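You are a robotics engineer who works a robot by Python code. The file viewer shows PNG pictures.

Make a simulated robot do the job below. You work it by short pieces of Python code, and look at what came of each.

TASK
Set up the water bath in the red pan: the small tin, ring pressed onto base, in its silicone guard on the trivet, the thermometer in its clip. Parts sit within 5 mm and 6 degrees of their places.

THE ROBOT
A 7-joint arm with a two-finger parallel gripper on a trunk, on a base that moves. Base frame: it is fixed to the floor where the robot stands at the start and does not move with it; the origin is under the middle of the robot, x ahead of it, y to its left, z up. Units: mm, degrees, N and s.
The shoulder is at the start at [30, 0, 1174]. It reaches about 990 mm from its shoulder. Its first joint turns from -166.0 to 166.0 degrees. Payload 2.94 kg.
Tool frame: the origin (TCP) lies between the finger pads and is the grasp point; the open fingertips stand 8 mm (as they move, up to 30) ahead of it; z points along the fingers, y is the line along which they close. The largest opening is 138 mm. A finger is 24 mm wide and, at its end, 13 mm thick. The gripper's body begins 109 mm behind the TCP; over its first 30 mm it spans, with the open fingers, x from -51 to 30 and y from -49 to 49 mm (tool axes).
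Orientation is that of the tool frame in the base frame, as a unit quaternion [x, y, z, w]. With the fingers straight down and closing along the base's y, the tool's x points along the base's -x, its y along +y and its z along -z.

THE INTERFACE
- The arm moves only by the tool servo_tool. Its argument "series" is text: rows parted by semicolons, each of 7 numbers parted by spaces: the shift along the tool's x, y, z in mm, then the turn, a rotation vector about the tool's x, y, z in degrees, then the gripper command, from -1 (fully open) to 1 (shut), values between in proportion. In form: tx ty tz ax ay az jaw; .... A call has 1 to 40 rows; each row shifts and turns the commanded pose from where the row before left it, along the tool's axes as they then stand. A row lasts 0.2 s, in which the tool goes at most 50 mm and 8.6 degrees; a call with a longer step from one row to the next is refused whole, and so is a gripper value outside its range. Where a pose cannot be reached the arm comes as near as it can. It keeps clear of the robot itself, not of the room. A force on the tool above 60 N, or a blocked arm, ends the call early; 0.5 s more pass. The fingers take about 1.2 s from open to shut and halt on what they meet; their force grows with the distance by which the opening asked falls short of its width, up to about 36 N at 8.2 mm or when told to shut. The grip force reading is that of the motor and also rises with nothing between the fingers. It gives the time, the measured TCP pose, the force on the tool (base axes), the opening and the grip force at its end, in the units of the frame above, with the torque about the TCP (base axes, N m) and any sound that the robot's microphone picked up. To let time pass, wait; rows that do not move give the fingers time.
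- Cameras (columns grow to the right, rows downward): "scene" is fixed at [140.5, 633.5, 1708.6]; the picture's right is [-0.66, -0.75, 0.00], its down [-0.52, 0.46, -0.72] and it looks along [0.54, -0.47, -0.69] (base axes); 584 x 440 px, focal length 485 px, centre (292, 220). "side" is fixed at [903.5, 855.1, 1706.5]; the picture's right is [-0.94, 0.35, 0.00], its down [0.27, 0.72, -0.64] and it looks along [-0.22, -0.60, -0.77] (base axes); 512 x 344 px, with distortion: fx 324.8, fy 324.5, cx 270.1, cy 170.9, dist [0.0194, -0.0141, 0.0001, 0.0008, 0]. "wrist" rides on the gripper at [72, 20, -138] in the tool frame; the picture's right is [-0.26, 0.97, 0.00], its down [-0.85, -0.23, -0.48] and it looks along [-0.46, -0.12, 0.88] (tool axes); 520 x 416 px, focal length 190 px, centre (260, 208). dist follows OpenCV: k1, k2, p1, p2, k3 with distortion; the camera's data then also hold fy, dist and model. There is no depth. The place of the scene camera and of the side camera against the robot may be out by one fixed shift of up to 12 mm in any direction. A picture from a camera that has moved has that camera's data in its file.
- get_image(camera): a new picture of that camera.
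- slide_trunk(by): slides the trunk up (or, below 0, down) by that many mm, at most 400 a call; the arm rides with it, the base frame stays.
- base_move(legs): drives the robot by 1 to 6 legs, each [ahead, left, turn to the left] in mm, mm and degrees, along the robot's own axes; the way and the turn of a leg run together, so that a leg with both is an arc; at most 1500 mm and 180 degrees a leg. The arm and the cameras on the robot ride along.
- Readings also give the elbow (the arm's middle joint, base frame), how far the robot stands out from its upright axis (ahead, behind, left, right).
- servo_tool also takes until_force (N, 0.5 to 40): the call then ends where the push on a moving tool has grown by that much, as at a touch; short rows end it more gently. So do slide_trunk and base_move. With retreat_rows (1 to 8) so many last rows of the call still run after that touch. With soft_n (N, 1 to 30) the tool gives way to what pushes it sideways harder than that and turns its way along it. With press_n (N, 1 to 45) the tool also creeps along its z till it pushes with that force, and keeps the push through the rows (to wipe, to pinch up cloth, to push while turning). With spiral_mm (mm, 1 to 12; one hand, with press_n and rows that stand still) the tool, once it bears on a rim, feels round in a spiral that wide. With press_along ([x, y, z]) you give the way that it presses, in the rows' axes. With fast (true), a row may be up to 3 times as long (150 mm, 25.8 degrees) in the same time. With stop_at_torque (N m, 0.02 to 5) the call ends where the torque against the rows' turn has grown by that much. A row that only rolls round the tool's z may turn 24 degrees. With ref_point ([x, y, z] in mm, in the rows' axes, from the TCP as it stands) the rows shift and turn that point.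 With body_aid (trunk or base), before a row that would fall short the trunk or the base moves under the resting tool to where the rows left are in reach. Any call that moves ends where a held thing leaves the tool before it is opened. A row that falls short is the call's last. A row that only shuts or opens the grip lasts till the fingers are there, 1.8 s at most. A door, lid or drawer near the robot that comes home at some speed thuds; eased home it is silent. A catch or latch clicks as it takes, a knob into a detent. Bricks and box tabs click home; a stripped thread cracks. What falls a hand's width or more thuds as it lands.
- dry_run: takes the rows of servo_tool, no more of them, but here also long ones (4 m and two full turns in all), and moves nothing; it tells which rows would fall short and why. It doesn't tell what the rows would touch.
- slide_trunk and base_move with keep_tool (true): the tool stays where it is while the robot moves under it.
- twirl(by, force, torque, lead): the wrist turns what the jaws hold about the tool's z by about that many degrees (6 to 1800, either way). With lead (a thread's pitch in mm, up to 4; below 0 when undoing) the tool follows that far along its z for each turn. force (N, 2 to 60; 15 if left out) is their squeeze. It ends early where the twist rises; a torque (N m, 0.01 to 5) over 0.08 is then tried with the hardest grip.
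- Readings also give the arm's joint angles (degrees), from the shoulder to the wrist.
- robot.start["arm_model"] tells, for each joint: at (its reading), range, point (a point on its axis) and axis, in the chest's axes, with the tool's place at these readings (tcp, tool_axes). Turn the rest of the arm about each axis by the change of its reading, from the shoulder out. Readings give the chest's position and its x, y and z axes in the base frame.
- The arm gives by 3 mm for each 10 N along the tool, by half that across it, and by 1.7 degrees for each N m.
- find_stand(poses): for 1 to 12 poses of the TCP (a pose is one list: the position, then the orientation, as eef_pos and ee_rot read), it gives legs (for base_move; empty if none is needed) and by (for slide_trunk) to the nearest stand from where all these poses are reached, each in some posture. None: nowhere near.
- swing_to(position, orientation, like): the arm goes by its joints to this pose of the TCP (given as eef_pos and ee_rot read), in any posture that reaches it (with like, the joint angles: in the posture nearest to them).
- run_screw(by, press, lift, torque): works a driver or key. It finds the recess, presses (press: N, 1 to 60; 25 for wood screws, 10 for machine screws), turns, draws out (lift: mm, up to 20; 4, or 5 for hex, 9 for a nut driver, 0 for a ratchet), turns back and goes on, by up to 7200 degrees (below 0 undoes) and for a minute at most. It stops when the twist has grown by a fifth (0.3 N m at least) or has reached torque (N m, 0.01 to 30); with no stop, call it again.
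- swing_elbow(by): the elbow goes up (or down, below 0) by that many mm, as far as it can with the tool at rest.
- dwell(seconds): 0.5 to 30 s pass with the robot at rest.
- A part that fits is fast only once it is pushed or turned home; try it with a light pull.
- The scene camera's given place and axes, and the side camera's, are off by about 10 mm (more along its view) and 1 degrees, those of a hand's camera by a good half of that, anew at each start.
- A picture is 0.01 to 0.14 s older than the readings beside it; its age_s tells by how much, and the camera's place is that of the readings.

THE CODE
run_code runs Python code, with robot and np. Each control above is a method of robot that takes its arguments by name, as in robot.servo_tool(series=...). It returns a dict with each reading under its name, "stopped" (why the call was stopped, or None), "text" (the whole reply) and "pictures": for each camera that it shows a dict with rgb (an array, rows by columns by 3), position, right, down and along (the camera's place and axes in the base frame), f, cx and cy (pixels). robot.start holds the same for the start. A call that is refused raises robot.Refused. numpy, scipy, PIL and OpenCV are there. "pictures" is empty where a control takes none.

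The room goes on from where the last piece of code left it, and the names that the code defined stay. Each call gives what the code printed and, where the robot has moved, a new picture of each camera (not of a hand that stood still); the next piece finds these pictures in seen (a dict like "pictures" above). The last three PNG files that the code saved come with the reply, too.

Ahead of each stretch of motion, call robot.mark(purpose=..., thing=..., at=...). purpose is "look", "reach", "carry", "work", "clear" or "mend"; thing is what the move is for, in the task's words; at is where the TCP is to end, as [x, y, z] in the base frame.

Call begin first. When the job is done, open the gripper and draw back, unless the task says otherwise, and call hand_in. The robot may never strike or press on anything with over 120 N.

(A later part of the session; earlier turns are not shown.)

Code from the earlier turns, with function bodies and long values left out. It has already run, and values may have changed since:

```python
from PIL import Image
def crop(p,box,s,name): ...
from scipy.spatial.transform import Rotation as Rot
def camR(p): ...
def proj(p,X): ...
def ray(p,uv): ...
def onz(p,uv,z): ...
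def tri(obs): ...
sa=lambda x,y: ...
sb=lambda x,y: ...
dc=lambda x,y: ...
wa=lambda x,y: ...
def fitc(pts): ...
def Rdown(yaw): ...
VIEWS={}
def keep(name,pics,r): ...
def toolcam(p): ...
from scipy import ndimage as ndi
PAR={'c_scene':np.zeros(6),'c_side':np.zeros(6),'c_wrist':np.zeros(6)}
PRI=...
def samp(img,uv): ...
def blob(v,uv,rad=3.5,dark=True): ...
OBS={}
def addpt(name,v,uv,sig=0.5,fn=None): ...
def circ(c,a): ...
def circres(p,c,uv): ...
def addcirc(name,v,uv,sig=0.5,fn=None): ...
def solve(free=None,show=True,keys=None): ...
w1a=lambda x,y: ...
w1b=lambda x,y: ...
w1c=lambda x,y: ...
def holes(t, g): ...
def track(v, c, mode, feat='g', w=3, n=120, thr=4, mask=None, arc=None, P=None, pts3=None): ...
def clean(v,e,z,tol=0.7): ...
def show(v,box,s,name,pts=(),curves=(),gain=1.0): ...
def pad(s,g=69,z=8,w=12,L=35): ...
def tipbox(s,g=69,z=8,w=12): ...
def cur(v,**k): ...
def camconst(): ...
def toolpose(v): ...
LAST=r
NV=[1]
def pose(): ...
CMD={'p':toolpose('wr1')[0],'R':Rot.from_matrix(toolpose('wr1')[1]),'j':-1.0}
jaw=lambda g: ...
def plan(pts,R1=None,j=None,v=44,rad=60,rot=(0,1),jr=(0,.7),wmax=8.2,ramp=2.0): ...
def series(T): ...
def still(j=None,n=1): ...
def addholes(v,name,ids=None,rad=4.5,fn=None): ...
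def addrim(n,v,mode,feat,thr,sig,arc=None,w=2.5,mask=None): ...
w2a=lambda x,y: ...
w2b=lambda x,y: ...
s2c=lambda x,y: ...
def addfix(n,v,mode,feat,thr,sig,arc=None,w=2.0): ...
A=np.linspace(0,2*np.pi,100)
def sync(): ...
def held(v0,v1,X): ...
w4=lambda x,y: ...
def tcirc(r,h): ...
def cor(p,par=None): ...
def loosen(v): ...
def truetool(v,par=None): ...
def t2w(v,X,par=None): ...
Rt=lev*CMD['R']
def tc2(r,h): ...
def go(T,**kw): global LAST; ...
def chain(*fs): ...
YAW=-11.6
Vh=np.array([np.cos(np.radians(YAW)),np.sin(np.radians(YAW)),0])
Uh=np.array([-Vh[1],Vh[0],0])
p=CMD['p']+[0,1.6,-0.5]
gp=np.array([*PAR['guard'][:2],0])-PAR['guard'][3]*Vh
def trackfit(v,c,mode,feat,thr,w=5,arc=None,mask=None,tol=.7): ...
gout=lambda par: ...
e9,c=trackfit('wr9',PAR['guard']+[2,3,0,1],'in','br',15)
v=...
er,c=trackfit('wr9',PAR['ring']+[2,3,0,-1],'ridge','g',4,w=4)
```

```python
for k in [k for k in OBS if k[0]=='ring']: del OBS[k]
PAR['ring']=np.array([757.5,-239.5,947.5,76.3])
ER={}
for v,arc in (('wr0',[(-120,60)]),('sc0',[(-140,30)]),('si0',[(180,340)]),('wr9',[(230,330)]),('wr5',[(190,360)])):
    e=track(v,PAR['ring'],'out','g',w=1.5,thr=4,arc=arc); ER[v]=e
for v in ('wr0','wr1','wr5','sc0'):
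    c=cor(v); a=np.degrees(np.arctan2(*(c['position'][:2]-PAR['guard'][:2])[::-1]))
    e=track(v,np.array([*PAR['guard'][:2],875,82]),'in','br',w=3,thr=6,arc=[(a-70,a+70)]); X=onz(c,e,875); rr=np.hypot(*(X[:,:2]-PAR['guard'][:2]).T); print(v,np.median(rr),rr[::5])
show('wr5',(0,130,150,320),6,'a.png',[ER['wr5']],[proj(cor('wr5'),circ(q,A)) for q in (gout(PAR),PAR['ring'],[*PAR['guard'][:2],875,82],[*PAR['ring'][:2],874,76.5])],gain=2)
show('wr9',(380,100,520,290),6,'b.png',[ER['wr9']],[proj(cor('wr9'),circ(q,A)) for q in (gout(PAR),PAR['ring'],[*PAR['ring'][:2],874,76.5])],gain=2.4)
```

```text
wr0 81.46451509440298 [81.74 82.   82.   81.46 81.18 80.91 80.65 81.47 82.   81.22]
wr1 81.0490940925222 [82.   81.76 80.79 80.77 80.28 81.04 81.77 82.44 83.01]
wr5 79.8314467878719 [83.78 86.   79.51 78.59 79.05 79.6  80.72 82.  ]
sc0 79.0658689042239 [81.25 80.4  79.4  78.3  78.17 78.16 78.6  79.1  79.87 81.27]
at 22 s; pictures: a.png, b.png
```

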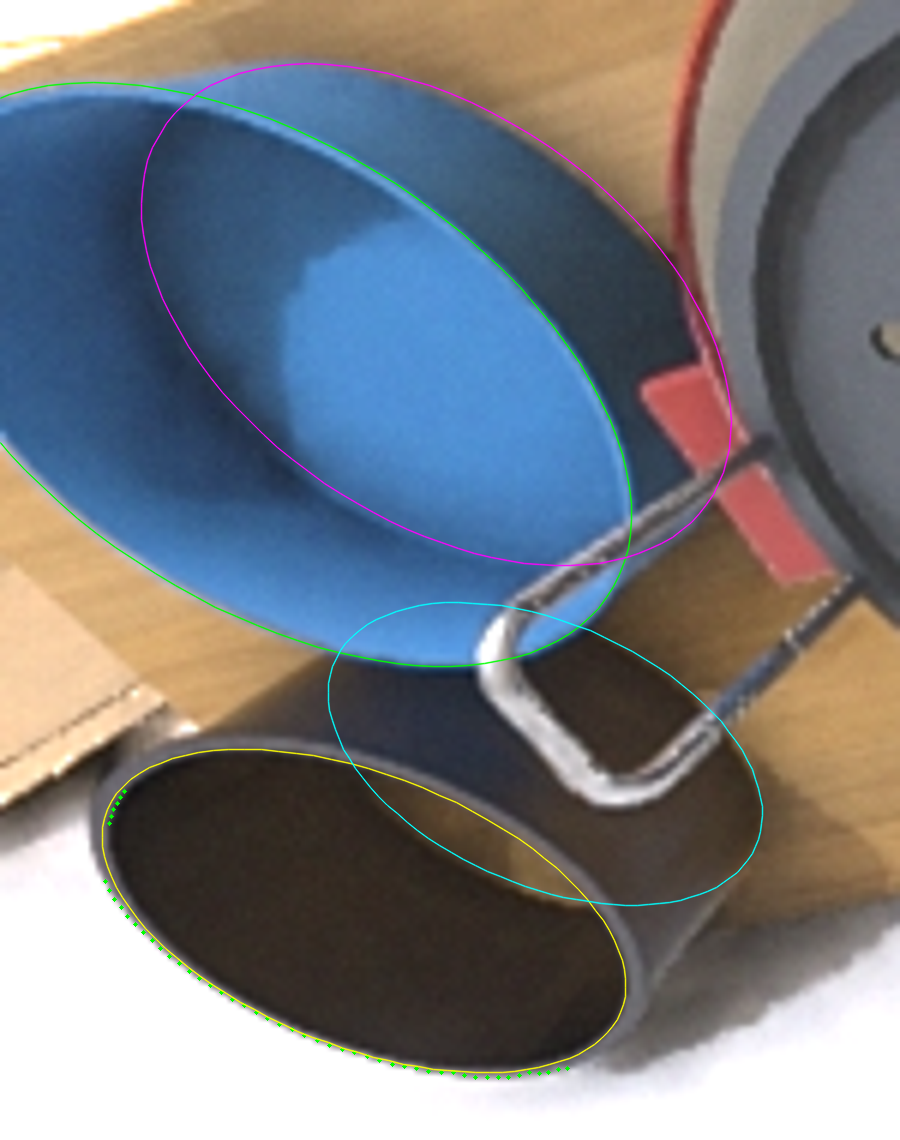

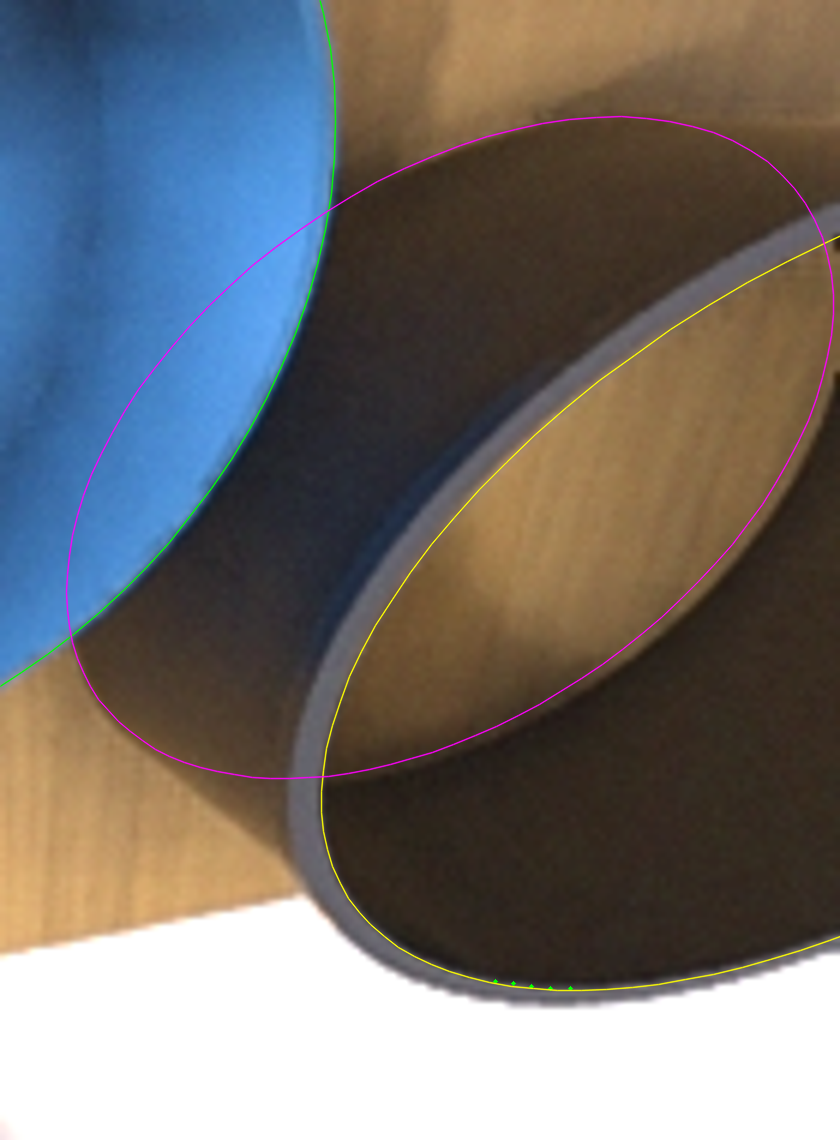

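```python
gp=np.array([*PAR['guard'][:2],932.])-84.3*Vh
Rg=Rot.from_rotvec(np.radians(-1.5)*Uh)*Rdown(YAW-90)
r=go(chain(lambda:plan([gp],Rg,jaw(20),v=20,jr=(0,1),ramp=1),lambda:still(1.0,2)))
print(r['finger_gap'])
if 1<r['finger_gap']<8:
    robot.mark(purpose='carry',thing='silicone guard',at=[638,136,948])
    r=go(plan([gp+[0,0,118]],v=30,ramp=1.5))
v='wr%d'%NV[0]
show(v,(0,0,520,416),2.6,'a.png',[],[proj(cor(v),held('wr10',v,circ(gout(PAR),A)))],gain=1.5)
```

```text
view 10 aim [ 539.92 -102.98  932.  ] cam-tcp [ 540.8  -103.68  929.66] rot err [-0.05 -0.43  0.13]
t: 24.2 | eef_pos: [539.6, -105.0, 931.2] | ee_rot: [0.775, 0.632, 0.011, 0.013] | ft_force: [0.2, 0.1, 0.5] | mean force: [-0.36, -0.35, 0.79] | ft_torque: [-0.03, -0.26, 0.02] | finger_gap: 5.8 | finger_force: 34.8 | joint angles: [12.3, 35.2, -38.8, 116.7, 37.4, 39.2, 15.2]
5.8
view 11 aim [ 539.92 -102.98 1050.  ] cam-tcp [ 542.08 -101.35 1024.72] rot err [-0.06  0.02  0.18]
t: 25.5 | eef_pos: [540.5, -101.4, 1023.1] | ee_rot: [0.774, 0.633, 0.008, 0.012] | ft_force: [-0.1, -0.1, -0.4] | ft_torque: [0.01, -0.04, 0.0] | finger_gap: 0.4 | finger_force: 29.0 | joint angles: [3.2, 26.0, -49.1, 113.6, 26.8, 50.8, 24.3] | stopped in row 5: the held thing left the tool; the commanded pose is now the measured one
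at 25 s; pictures: scene, wrist, side, a.png
```

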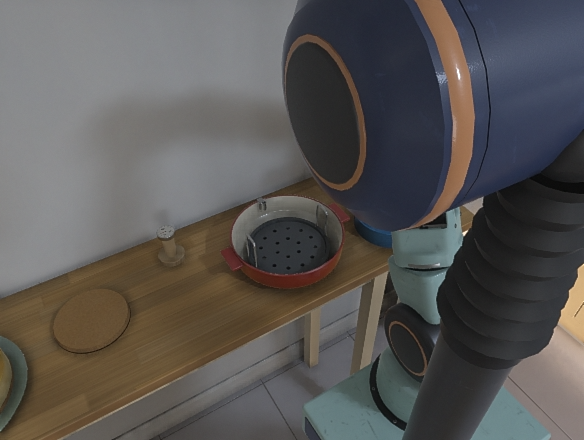

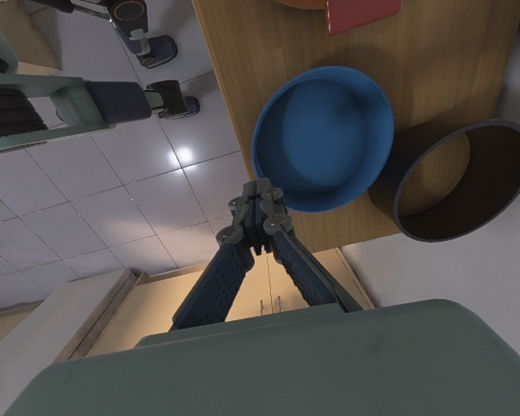

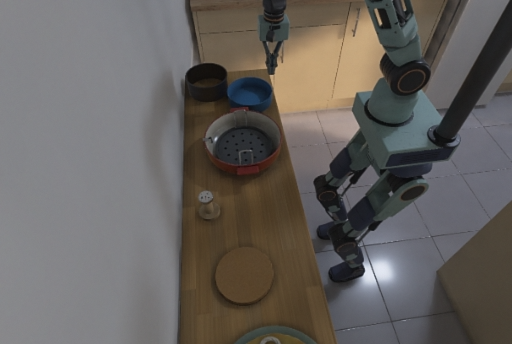

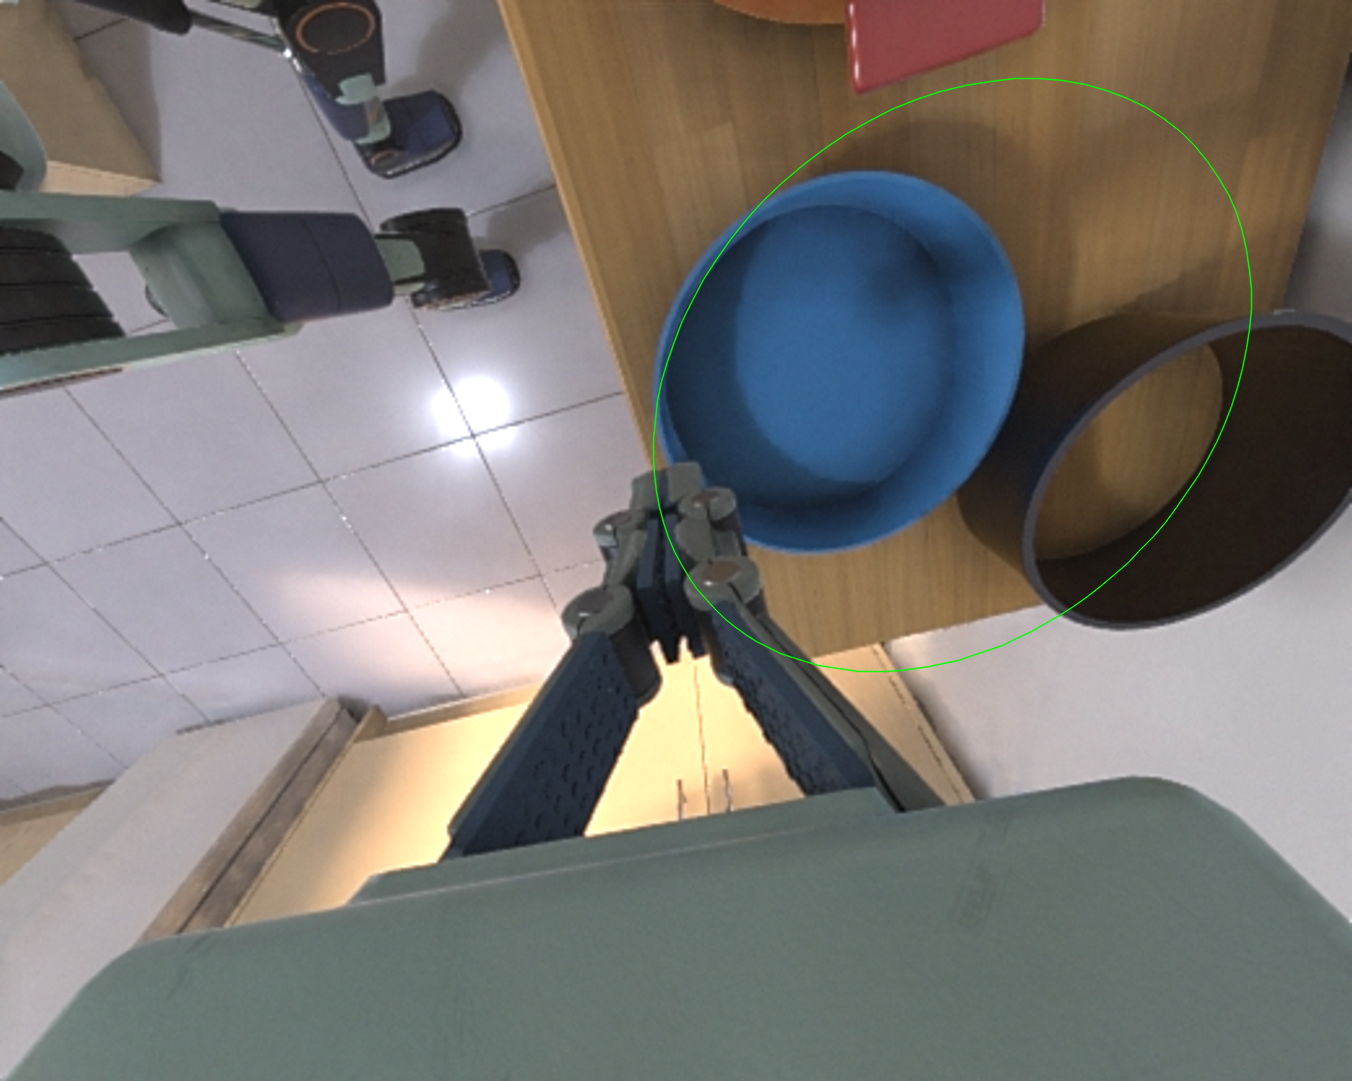

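```python
show('wr10',(200,20,520,290),4.2,'a.png',[],[proj(cor('wr10'),circ(gout(PAR),A))],gain=1.8)
show('wr10',(215,150,315,270),10,'b.png',[],[],gain=2.2)
show('si10',(215,40,305,125),12,'c.png',[],[proj(cor('si10'),circ(gout(PAR),A))]+cur('si10',g=3,z=29),gain=1.8)
for v in ('wr10','wr11'): trackfit(v,gout(PAR),'in','br',15)
print(gout(PAR)); print(LAST['text'])
```

```text
wr10 96 [ 621.06 -119.91  924.64   85.2 ]
wr11 107 [ 622.28 -118.52  924.64   86.07]
[ 622.5  -119.93  924.64   85.78]
t: 25.5
eef_pos: [540.5, -101.4, 1023.1]
ee_rot: [0.774, 0.633, 0.008, 0.012]
ft_force: [-0.1, -0.1, -0.4]
ft_torque: [0.01, -0.04, 0.0]
finger_gap: 0.4
finger_force: 29.0
joint angles: [3.2, 26.0, -49.1, 113.6, 26.8, 50.8, 24.3]
elbow: [449.1, 182.2, 1489.7]
joints allow a turn about the tool's z of: [180.0, -220.0]
trunk travel left (down, up): [-395.0, 58.0]
robot x, y, heading: [254.9, 252.4, -10.8]
stands out: [393.0, 283.0, 283.0, 348.0]
chest position: [251.7, 253.6, 1175.2]
chest axes: [[0.9828, -0.1849, 0.0004], [0.1849, 0.9828, -0.0001], [-0.0003, 0.0002, 1.0]]
stopped in row 5: the held thing left the tool; the commanded pose is now the measured one
at 25 s; pictures: a.png, b.png, c.png
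```

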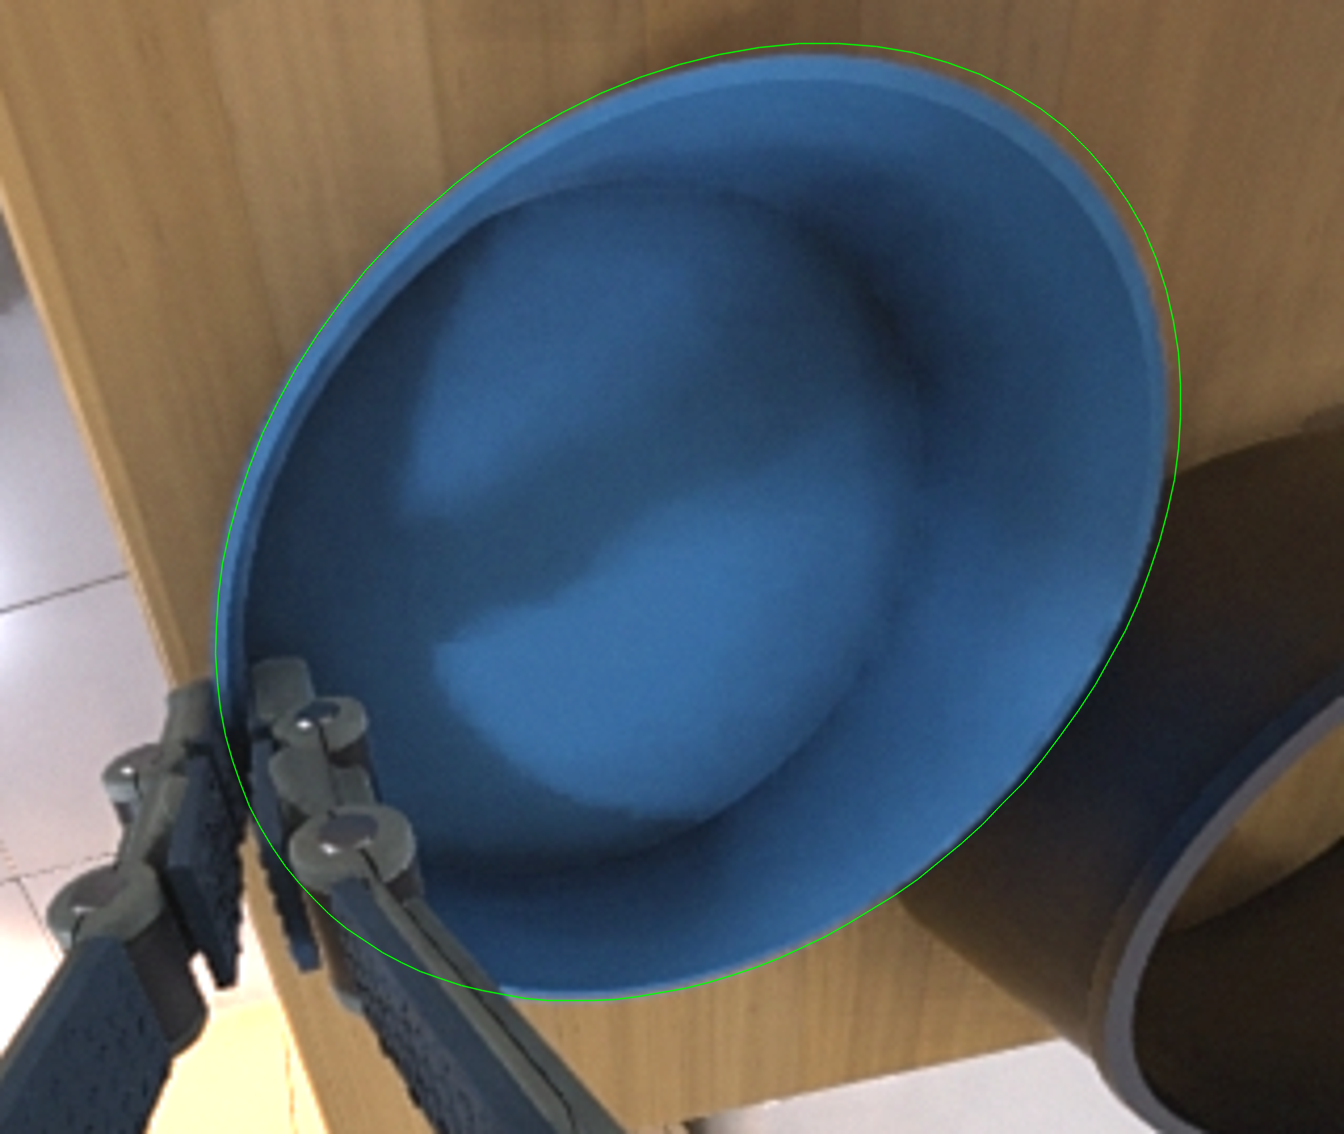

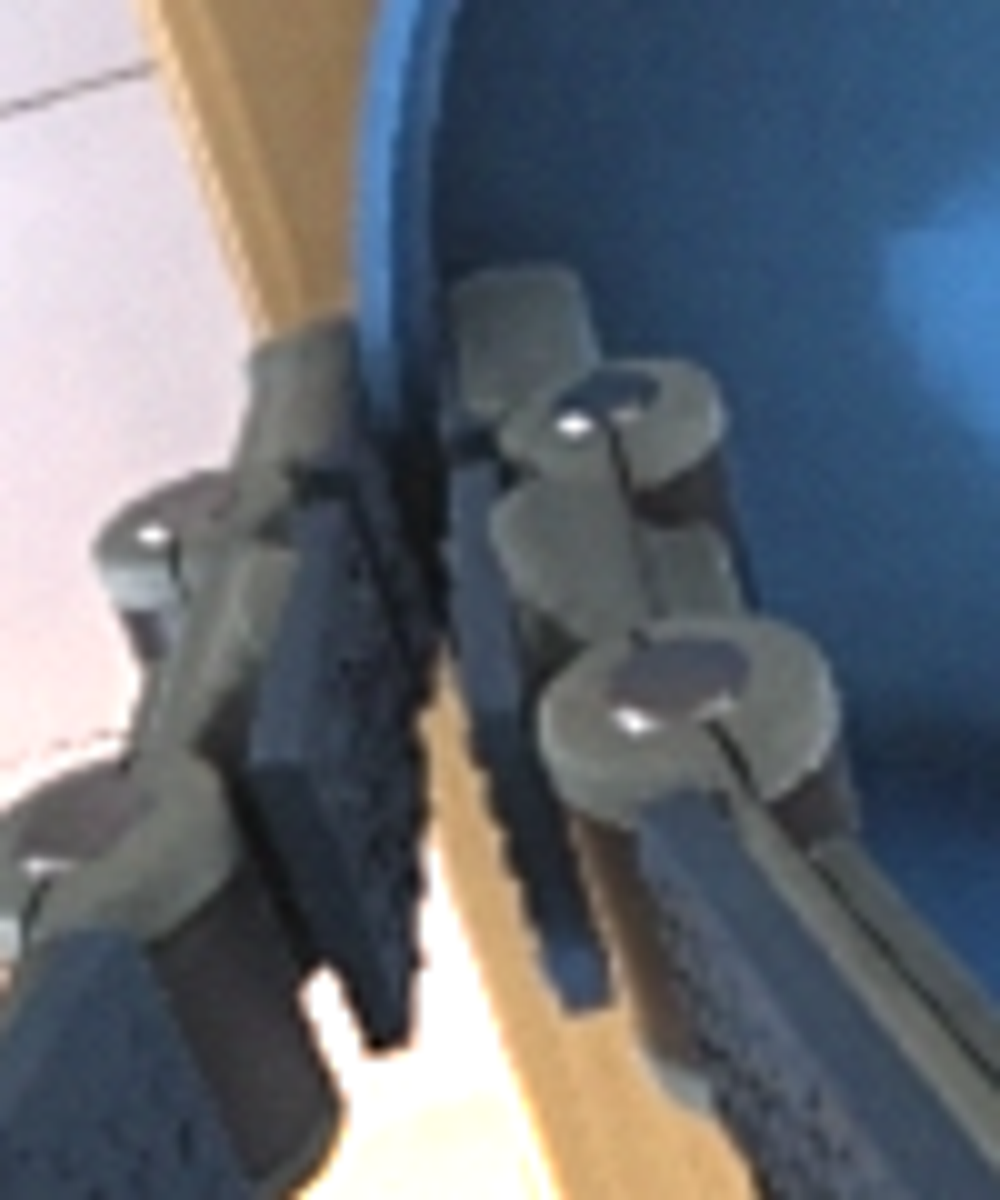

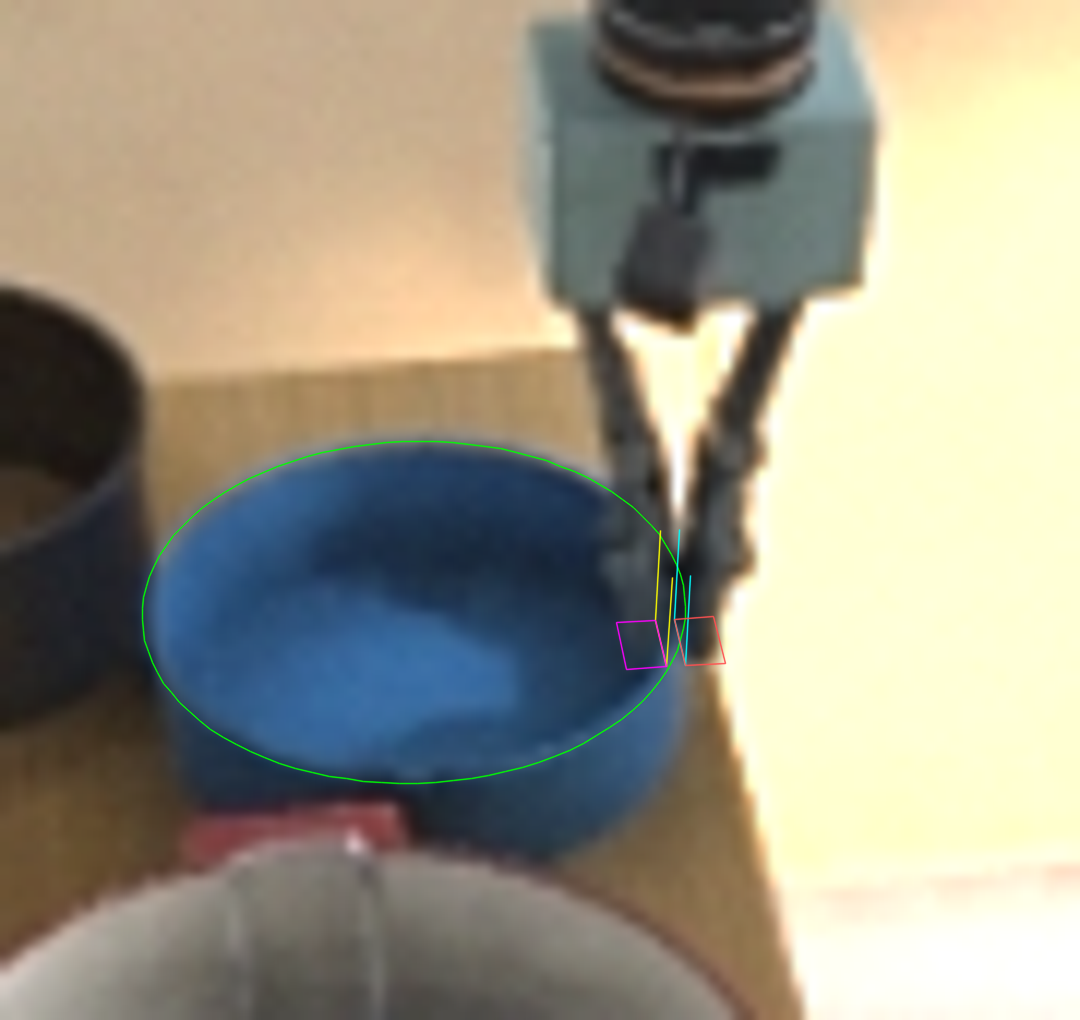

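```python
def unwrap(v,c,prof,name,a0=0,a1=360,gain=2):
    a=np.radians(np.arange(a0,a1,.4)); im=VIEWS[v]['rgb'].astype(float)
    uv=np.array([proj(cor(v),circ([c[0],c[1],z,rr],a)) for rr,z in prof]); return np.clip(samp(im,uv)*gain,0,255).astype(np.uint8)
loosen('wr11'); e11,c=trackfit('wr11',gout(PAR),'in','br',15); G11=c.copy()
e9,G9=trackfit('wr9',gout(PAR),'in','br',15)
e10,G10=trackfit('wr10',gout(PAR),'in','br',15)
for v,G,arc in (('wr9',G9,(70,130)),('wr11',G11,(70,130)),('wr10',G10,(70,110)),('wr9',G9,(0,60)),('wr9',G9,(280,330)),('wr11',G11,(280,330)),('wr10',G10,(280,330))):
    a=np.radians(np.arange(*arc,1.)); im=VIEWS[v]['rgb'].astype(float)[...,2]
    rs=np.arange(72,88,1.)
    print(v,arc,'floor',np.array([samp(im,proj(cor(v),circ([G[0],G[1],877,rr],a))).mean() for rr in rs]).round(0))
    rs=np.arange(79,88,.5)
    print(v,arc,'  top',np.array([samp(im,proj(cor(v),circ([G[0],G[1],924.6,rr],a))).mean() for rr in rs]).round(0))
def enh(v,box,s,name,lo,hi,ch=2):
    g=VIEWS[v]['rgb'][...,ch].astype(float); g=np.clip((ndi.gaussian_filter(g,.5)-lo)/(hi-lo),0,1)**.7*255
    im=Image.fromarray(g.astype(np.uint8)).crop(box); im.resize((int(im.width*s),int(im.height*s)),Image.BICUBIC).save(name)
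enh('wr10',(230,20,500,270),4.5,'a.png',15,115)
enh('wr11',(240,55,410,220),7,'b.png',15,125)
show('wr5',(0,130,130,250),10,'c.png',[],[proj(cor('wr5'),circ([*PAR['guard'][:2],z,85.8-(924.6-z)*np.tan(np.radians(4))],A)) for z in (924.6,900,879)],gain=2)
```

```text
wr11 107 [ 622.28 -118.52  924.64   86.07]
wr9 107 [ 622.52 -120.01  924.64   85.87]
wr10 96 [ 621.06 -119.91  924.64   85.2 ]
wr9 (70, 130) floor [47. 46. 44. 42. 42. 45. 52. 56. 64. 75. 82. 84. 80. 72. 65. 60.]
wr9 (70, 130)   top [51. 53. 59. 66. 71. 72. 72. 74. 80. 90. 95. 94. 90. 81. 67. 52. 43. 39.]
wr11 (70, 130) floor [50. 49. 47. 46. 45. 48. 56. 64. 72. 82. 89. 90. 85. 77. 68. 62.]
wr11 (70, 130)   top [53. 57. 64. 71. 76. 78. 79. 81. 86. 93. 97. 96. 92. 84. 72. 59. 49. 44.]
wr10 (70, 110) floor [50. 48. 46. 45. 47. 52. 57. 62. 73. 78. 81. 81. 76. 69. 66. 61.]
wr10 (70, 110)   top [61. 66. 73. 75. 76. 76. 77. 85. 94. 95. 94. 90. 76. 53. 39. 36. 36. 37.]
wr9 (0, 60) floor [53. 52. 51. 50. 49. 47. 46. 45. 45. 50. 53. 54. 56. 59. 61. 63.]
wr9 (0, 60)   top [75. 75. 75. 76. 76. 76. 76. 75. 78. 82. 83. 81. 77. 69. 54. 41. 34. 32.]
wr9 (280, 330) floor [69. 68. 66. 65. 64. 63. 62. 61. 60. 58. 55. 52. 52. 53. 54. 55.]
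wr9 (280, 330)   top [88. 88. 88. 89. 89. 89. 89. 88. 86. 84. 82. 80. 75. 67. 55. 43. 34. 29.]
wr11 (280, 330) floor [72. 71. 70. 68. 67. 66. 65. 64. 63. 60. 58. 57. 58. 59. 60. 61.]
wr11 (280, 330)   top [94. 95. 95. 96. 96. 96. 96. 95. 92. 89. 85. 81. 76. 69. 60. 51. 42. 35.]
wr10 (280, 330) floor [68. 67. 66. 65. 63. 62. 61. 60. 59. 58. 53. 49. 49. 50. 51. 52.]
wr10 (280, 330)   top [86. 86. 87. 87. 87. 87. 87. 86. 85. 84. 81. 75. 64. 50. 38. 30. 26. 25.]
at 25 s; pictures: a.png, b.png, c.png
```

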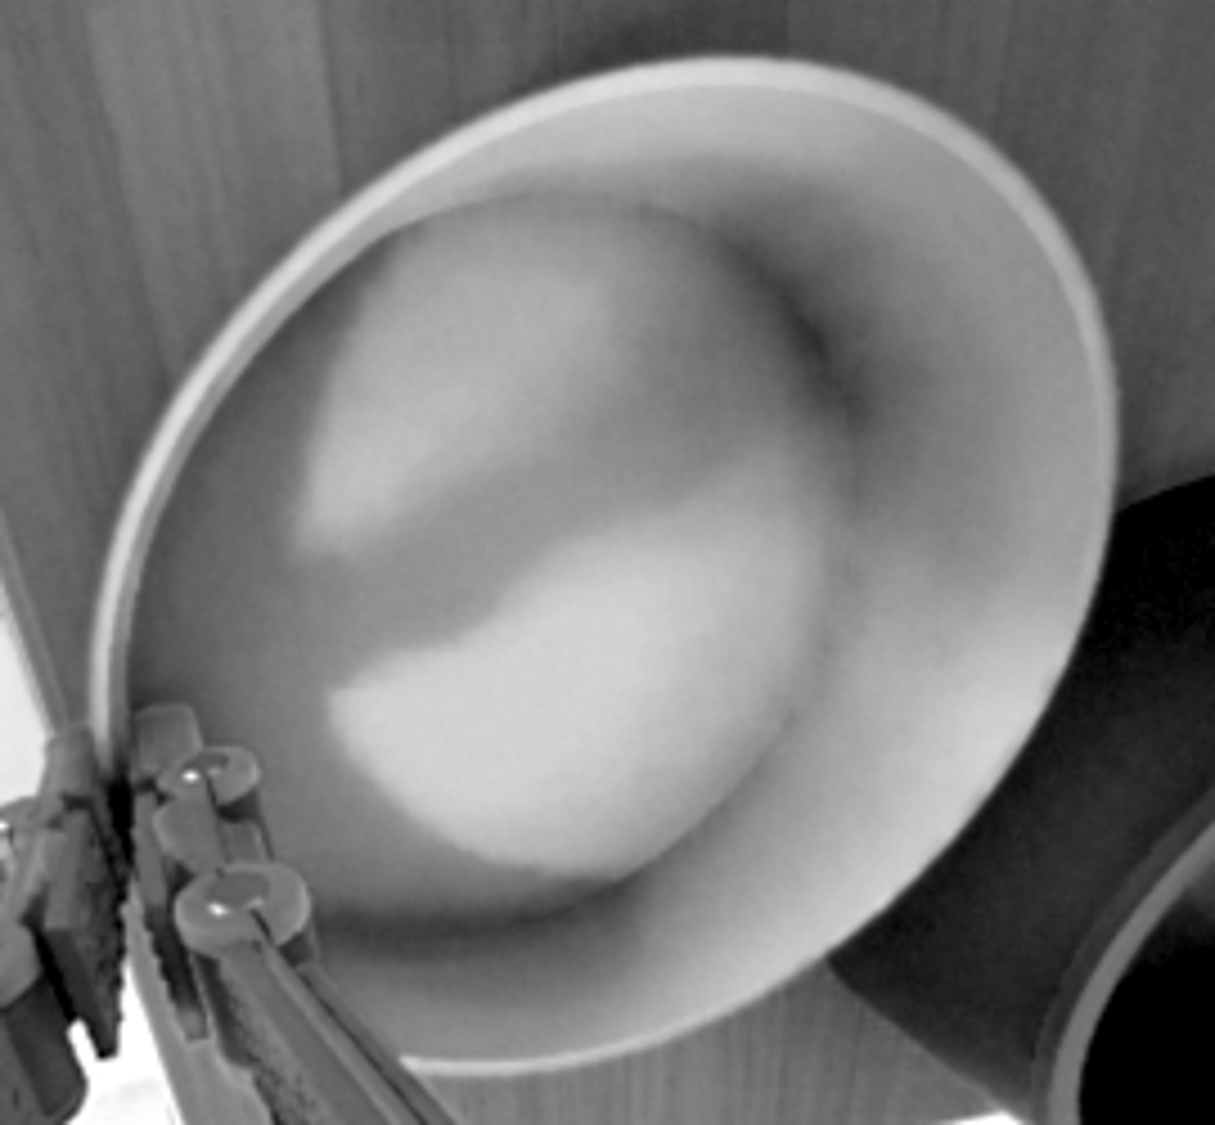

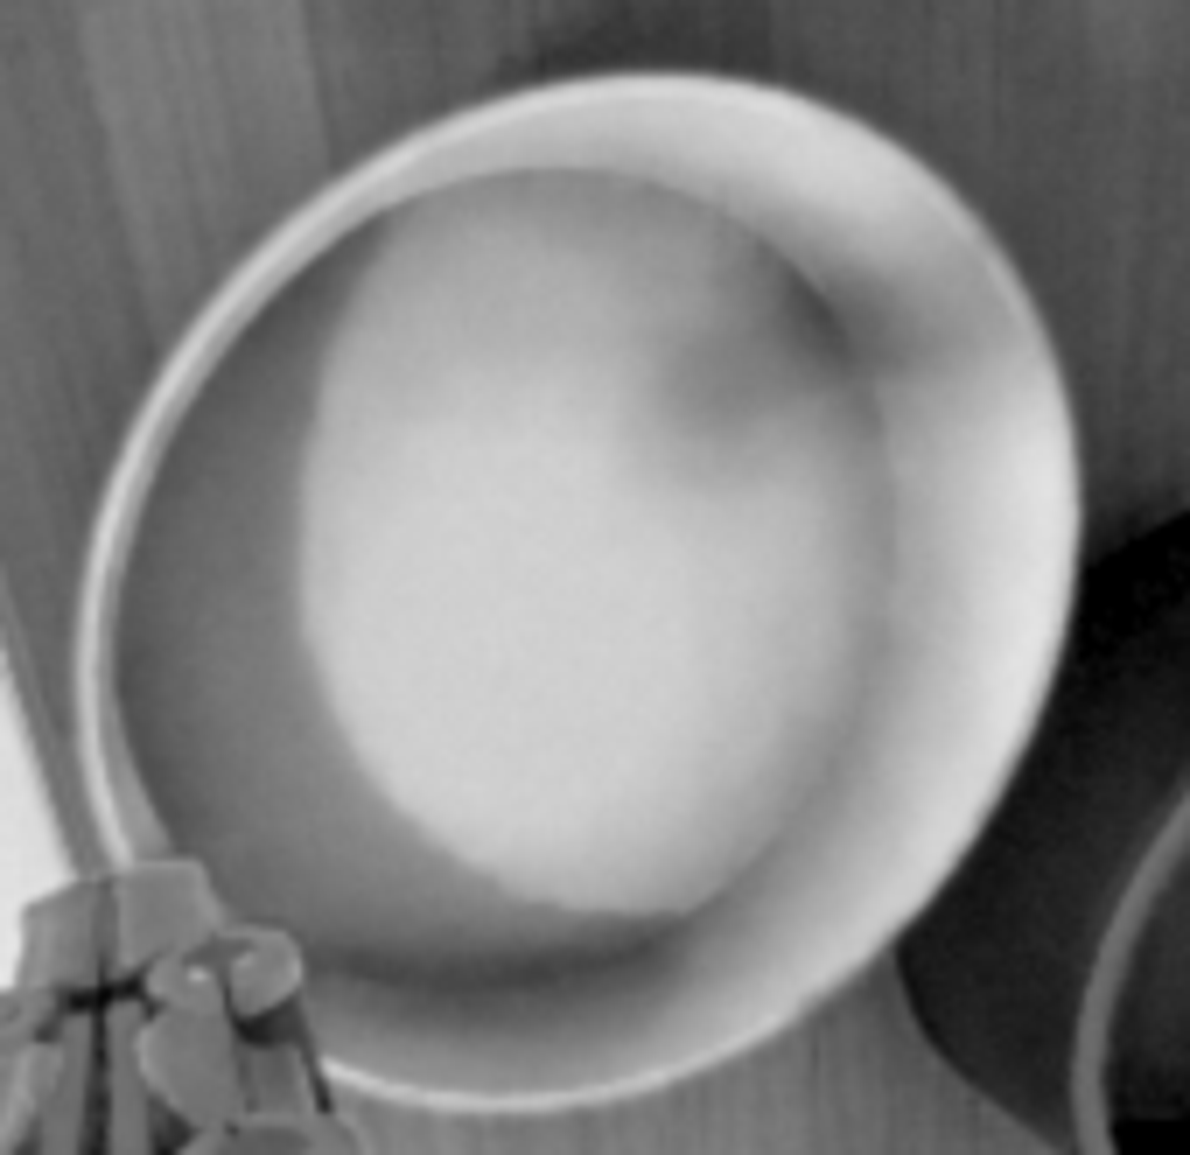

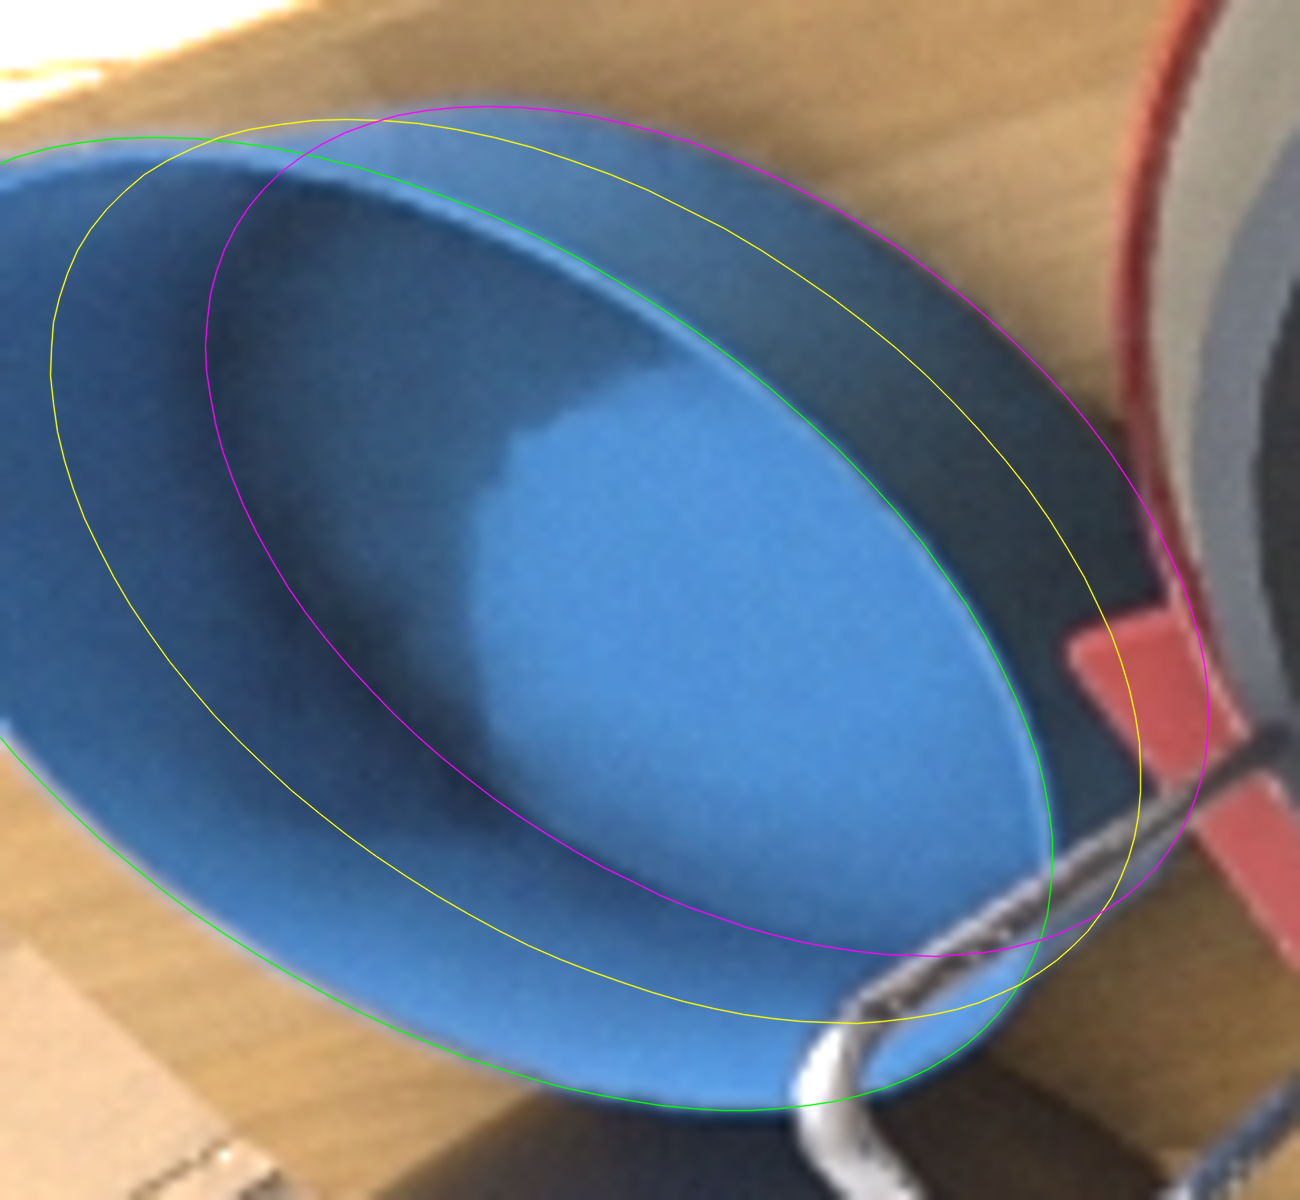

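```python
CMD.update(p=(np.array(LAST['eef_pos'])+toolpose('wr11')[0])/2,R=Rot.from_matrix(toolpose('wr11')[1]),j=1.0)
lean=4.5; Rg=Rot.from_rotvec(np.radians(-lean)*Uh)*Rdown(YAW-90)
gp=np.array([622.2,-118.8,924.5])-84.3*Vh
robot.mark(purpose='mend',thing='silicone guard',at=[float(x) for x in gp])
r=go(chain(lambda:plan([gp+[0,0,45]-3.5*Vh,gp],Rg,jaw(24),v=20,jr=(0,.1),ramp=1.5,rot=(0,.6)),lambda:still(1.0,3)))
v='wr%d'%NV[0]
show(v,(200,0,520,290),4.2,'a.png',[],[proj(cor(v),circ(G11,A))],gain=1.8)
show(v,(215,150,315,270),10,'b.png',[],[],gain=2.2)
```

```text
view 12 aim [ 539.62 -101.85  924.5 ] cam-tcp [ 539.34 -102.69  924.71] rot err [0.13 0.45 0.08]
t: 28.4 | eef_pos: [538.9, -103.4, 923.3] | ee_rot: [0.774, 0.633, 0.023, 0.028] | ft_force: [-0.4, 1.0, -0.6] | mean force: [-0.57, -0.17, -0.06] | ft_torque: [0.02, 0.15, 0.02] | finger_gap: 5.0 | finger_force: 34.2 | joint angles: [14.0, 34.8, -37.3, 118.7, 41.0, 36.7, 11.1]
at 28 s; pictures: scene, wrist, side, a.png, b.png
```

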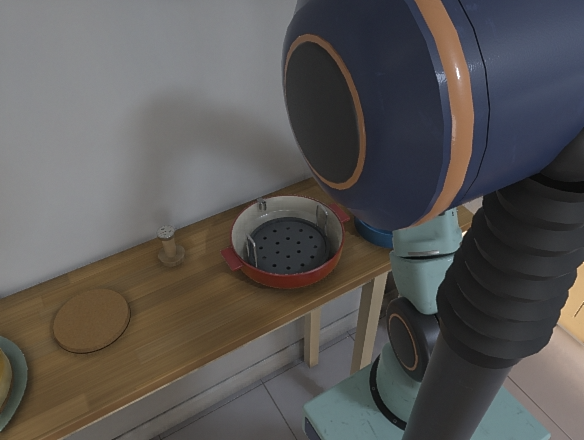

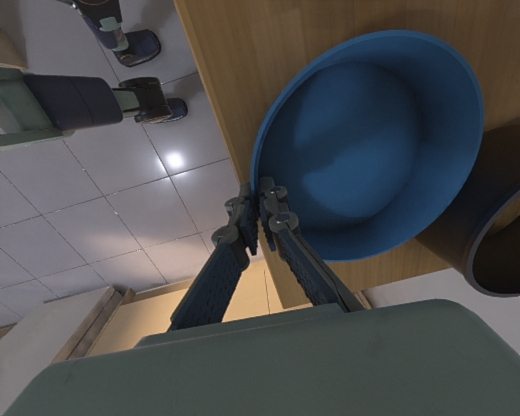

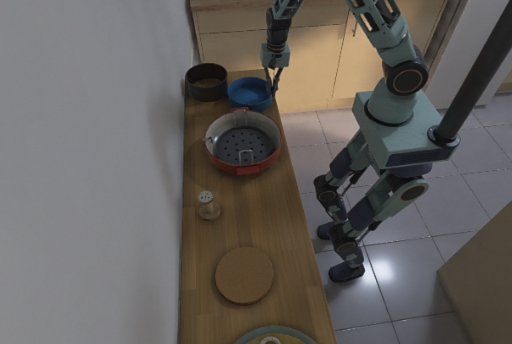

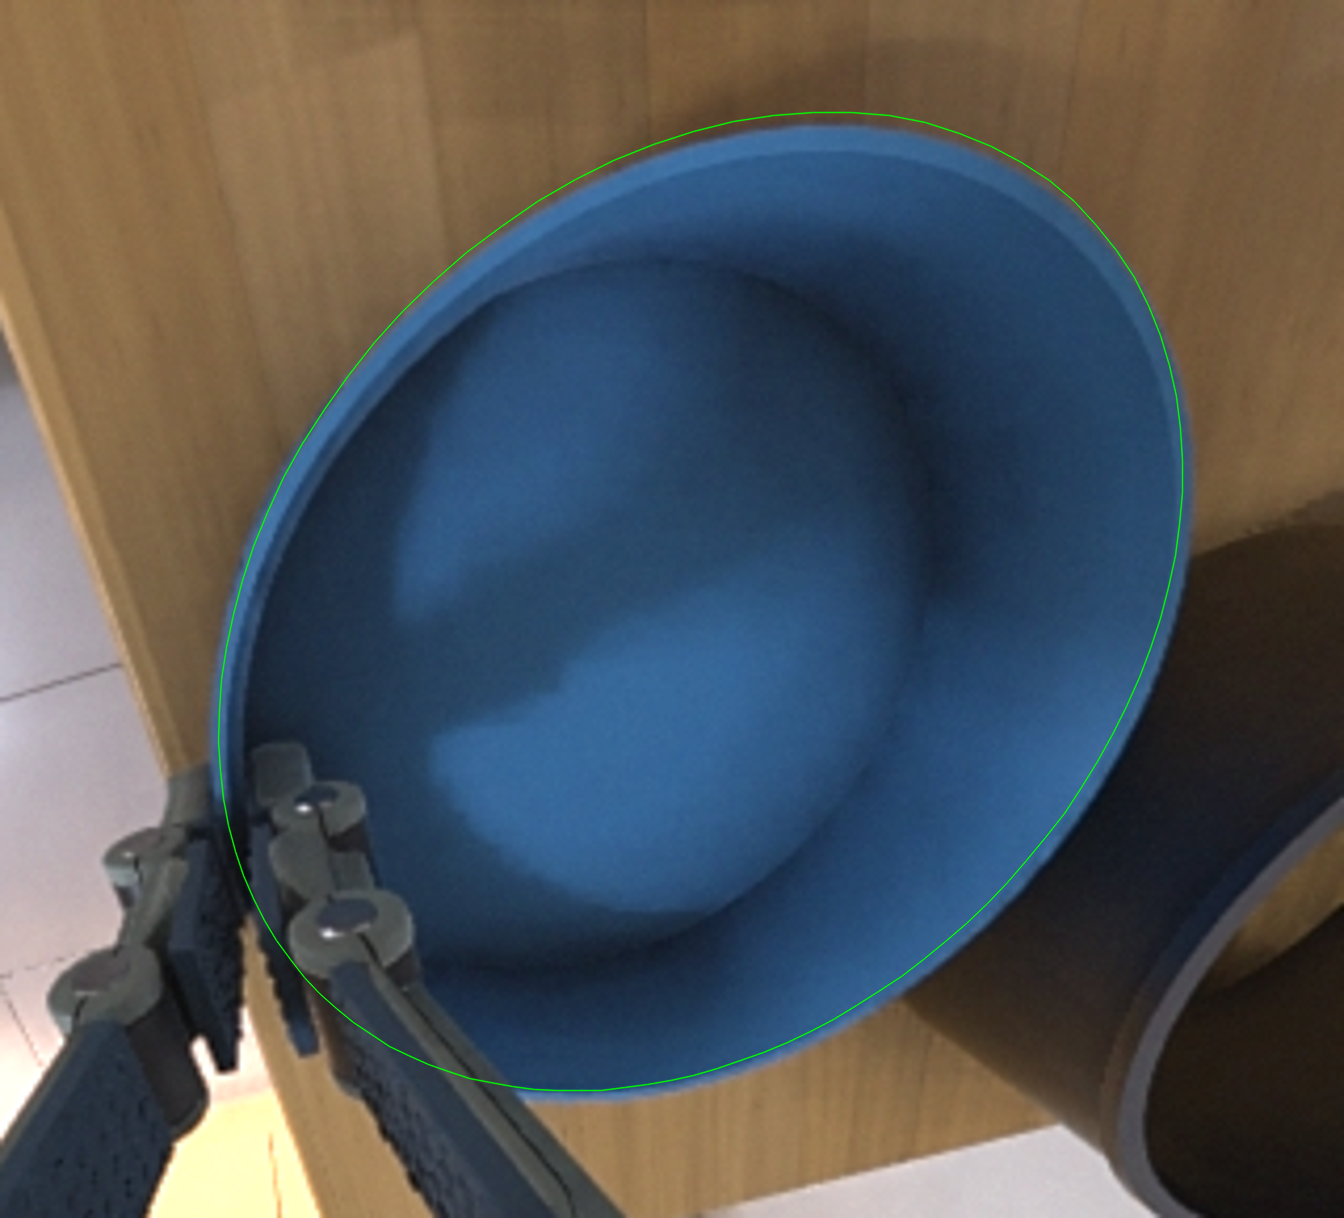

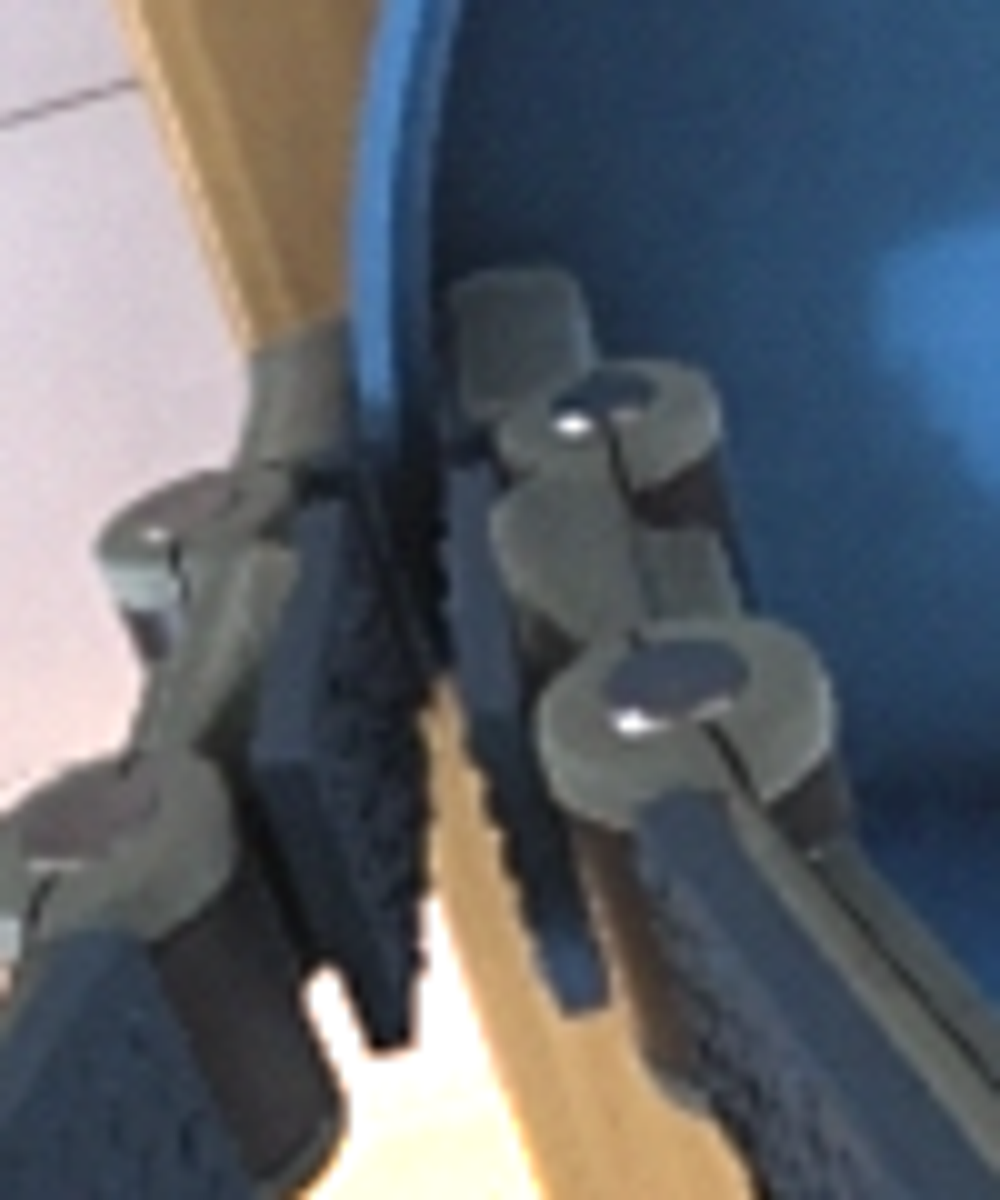

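```python
robot.mark(purpose='carry',thing='silicone guard',at=[638,136,941])
def steps(ds,d=(0,0,1)): return [(CMD['p']+np.array(d)*s,CMD['R'],CMD['j']) for s in np.cumsum(ds)]
r=go(steps([2,3,5,7,10,14,18,20,18,12,6]))
v='wr%d'%NV[0]
show(v,(200,0,520,290),4.2,'a.png',[],[proj(cor(v),held('wr12',v,circ(G11,A)))],gain=1.8)
```

```text
view 13 aim [ 539.62 -101.85 1039.5 ] cam-tcp [ 539.1  -101.31 1040.16] rot err [ 0.33 -0.06  0.1 ]
t: 31.1 | eef_pos: [539.1, -103.4, 1040.8] | ee_rot: [0.774, 0.631, 0.027, 0.03] | ft_force: [-0.4, -0.7, -1.5] | ft_torque: [0.06, 0.11, -0.02] | finger_gap: 5.0 | finger_force: 33.9 | joint angles: [3.1, 22.6, -50.3, 114.8, 27.3, 50.8, 22.6]
at 31 s; pictures: scene, wrist, side, a.png
```

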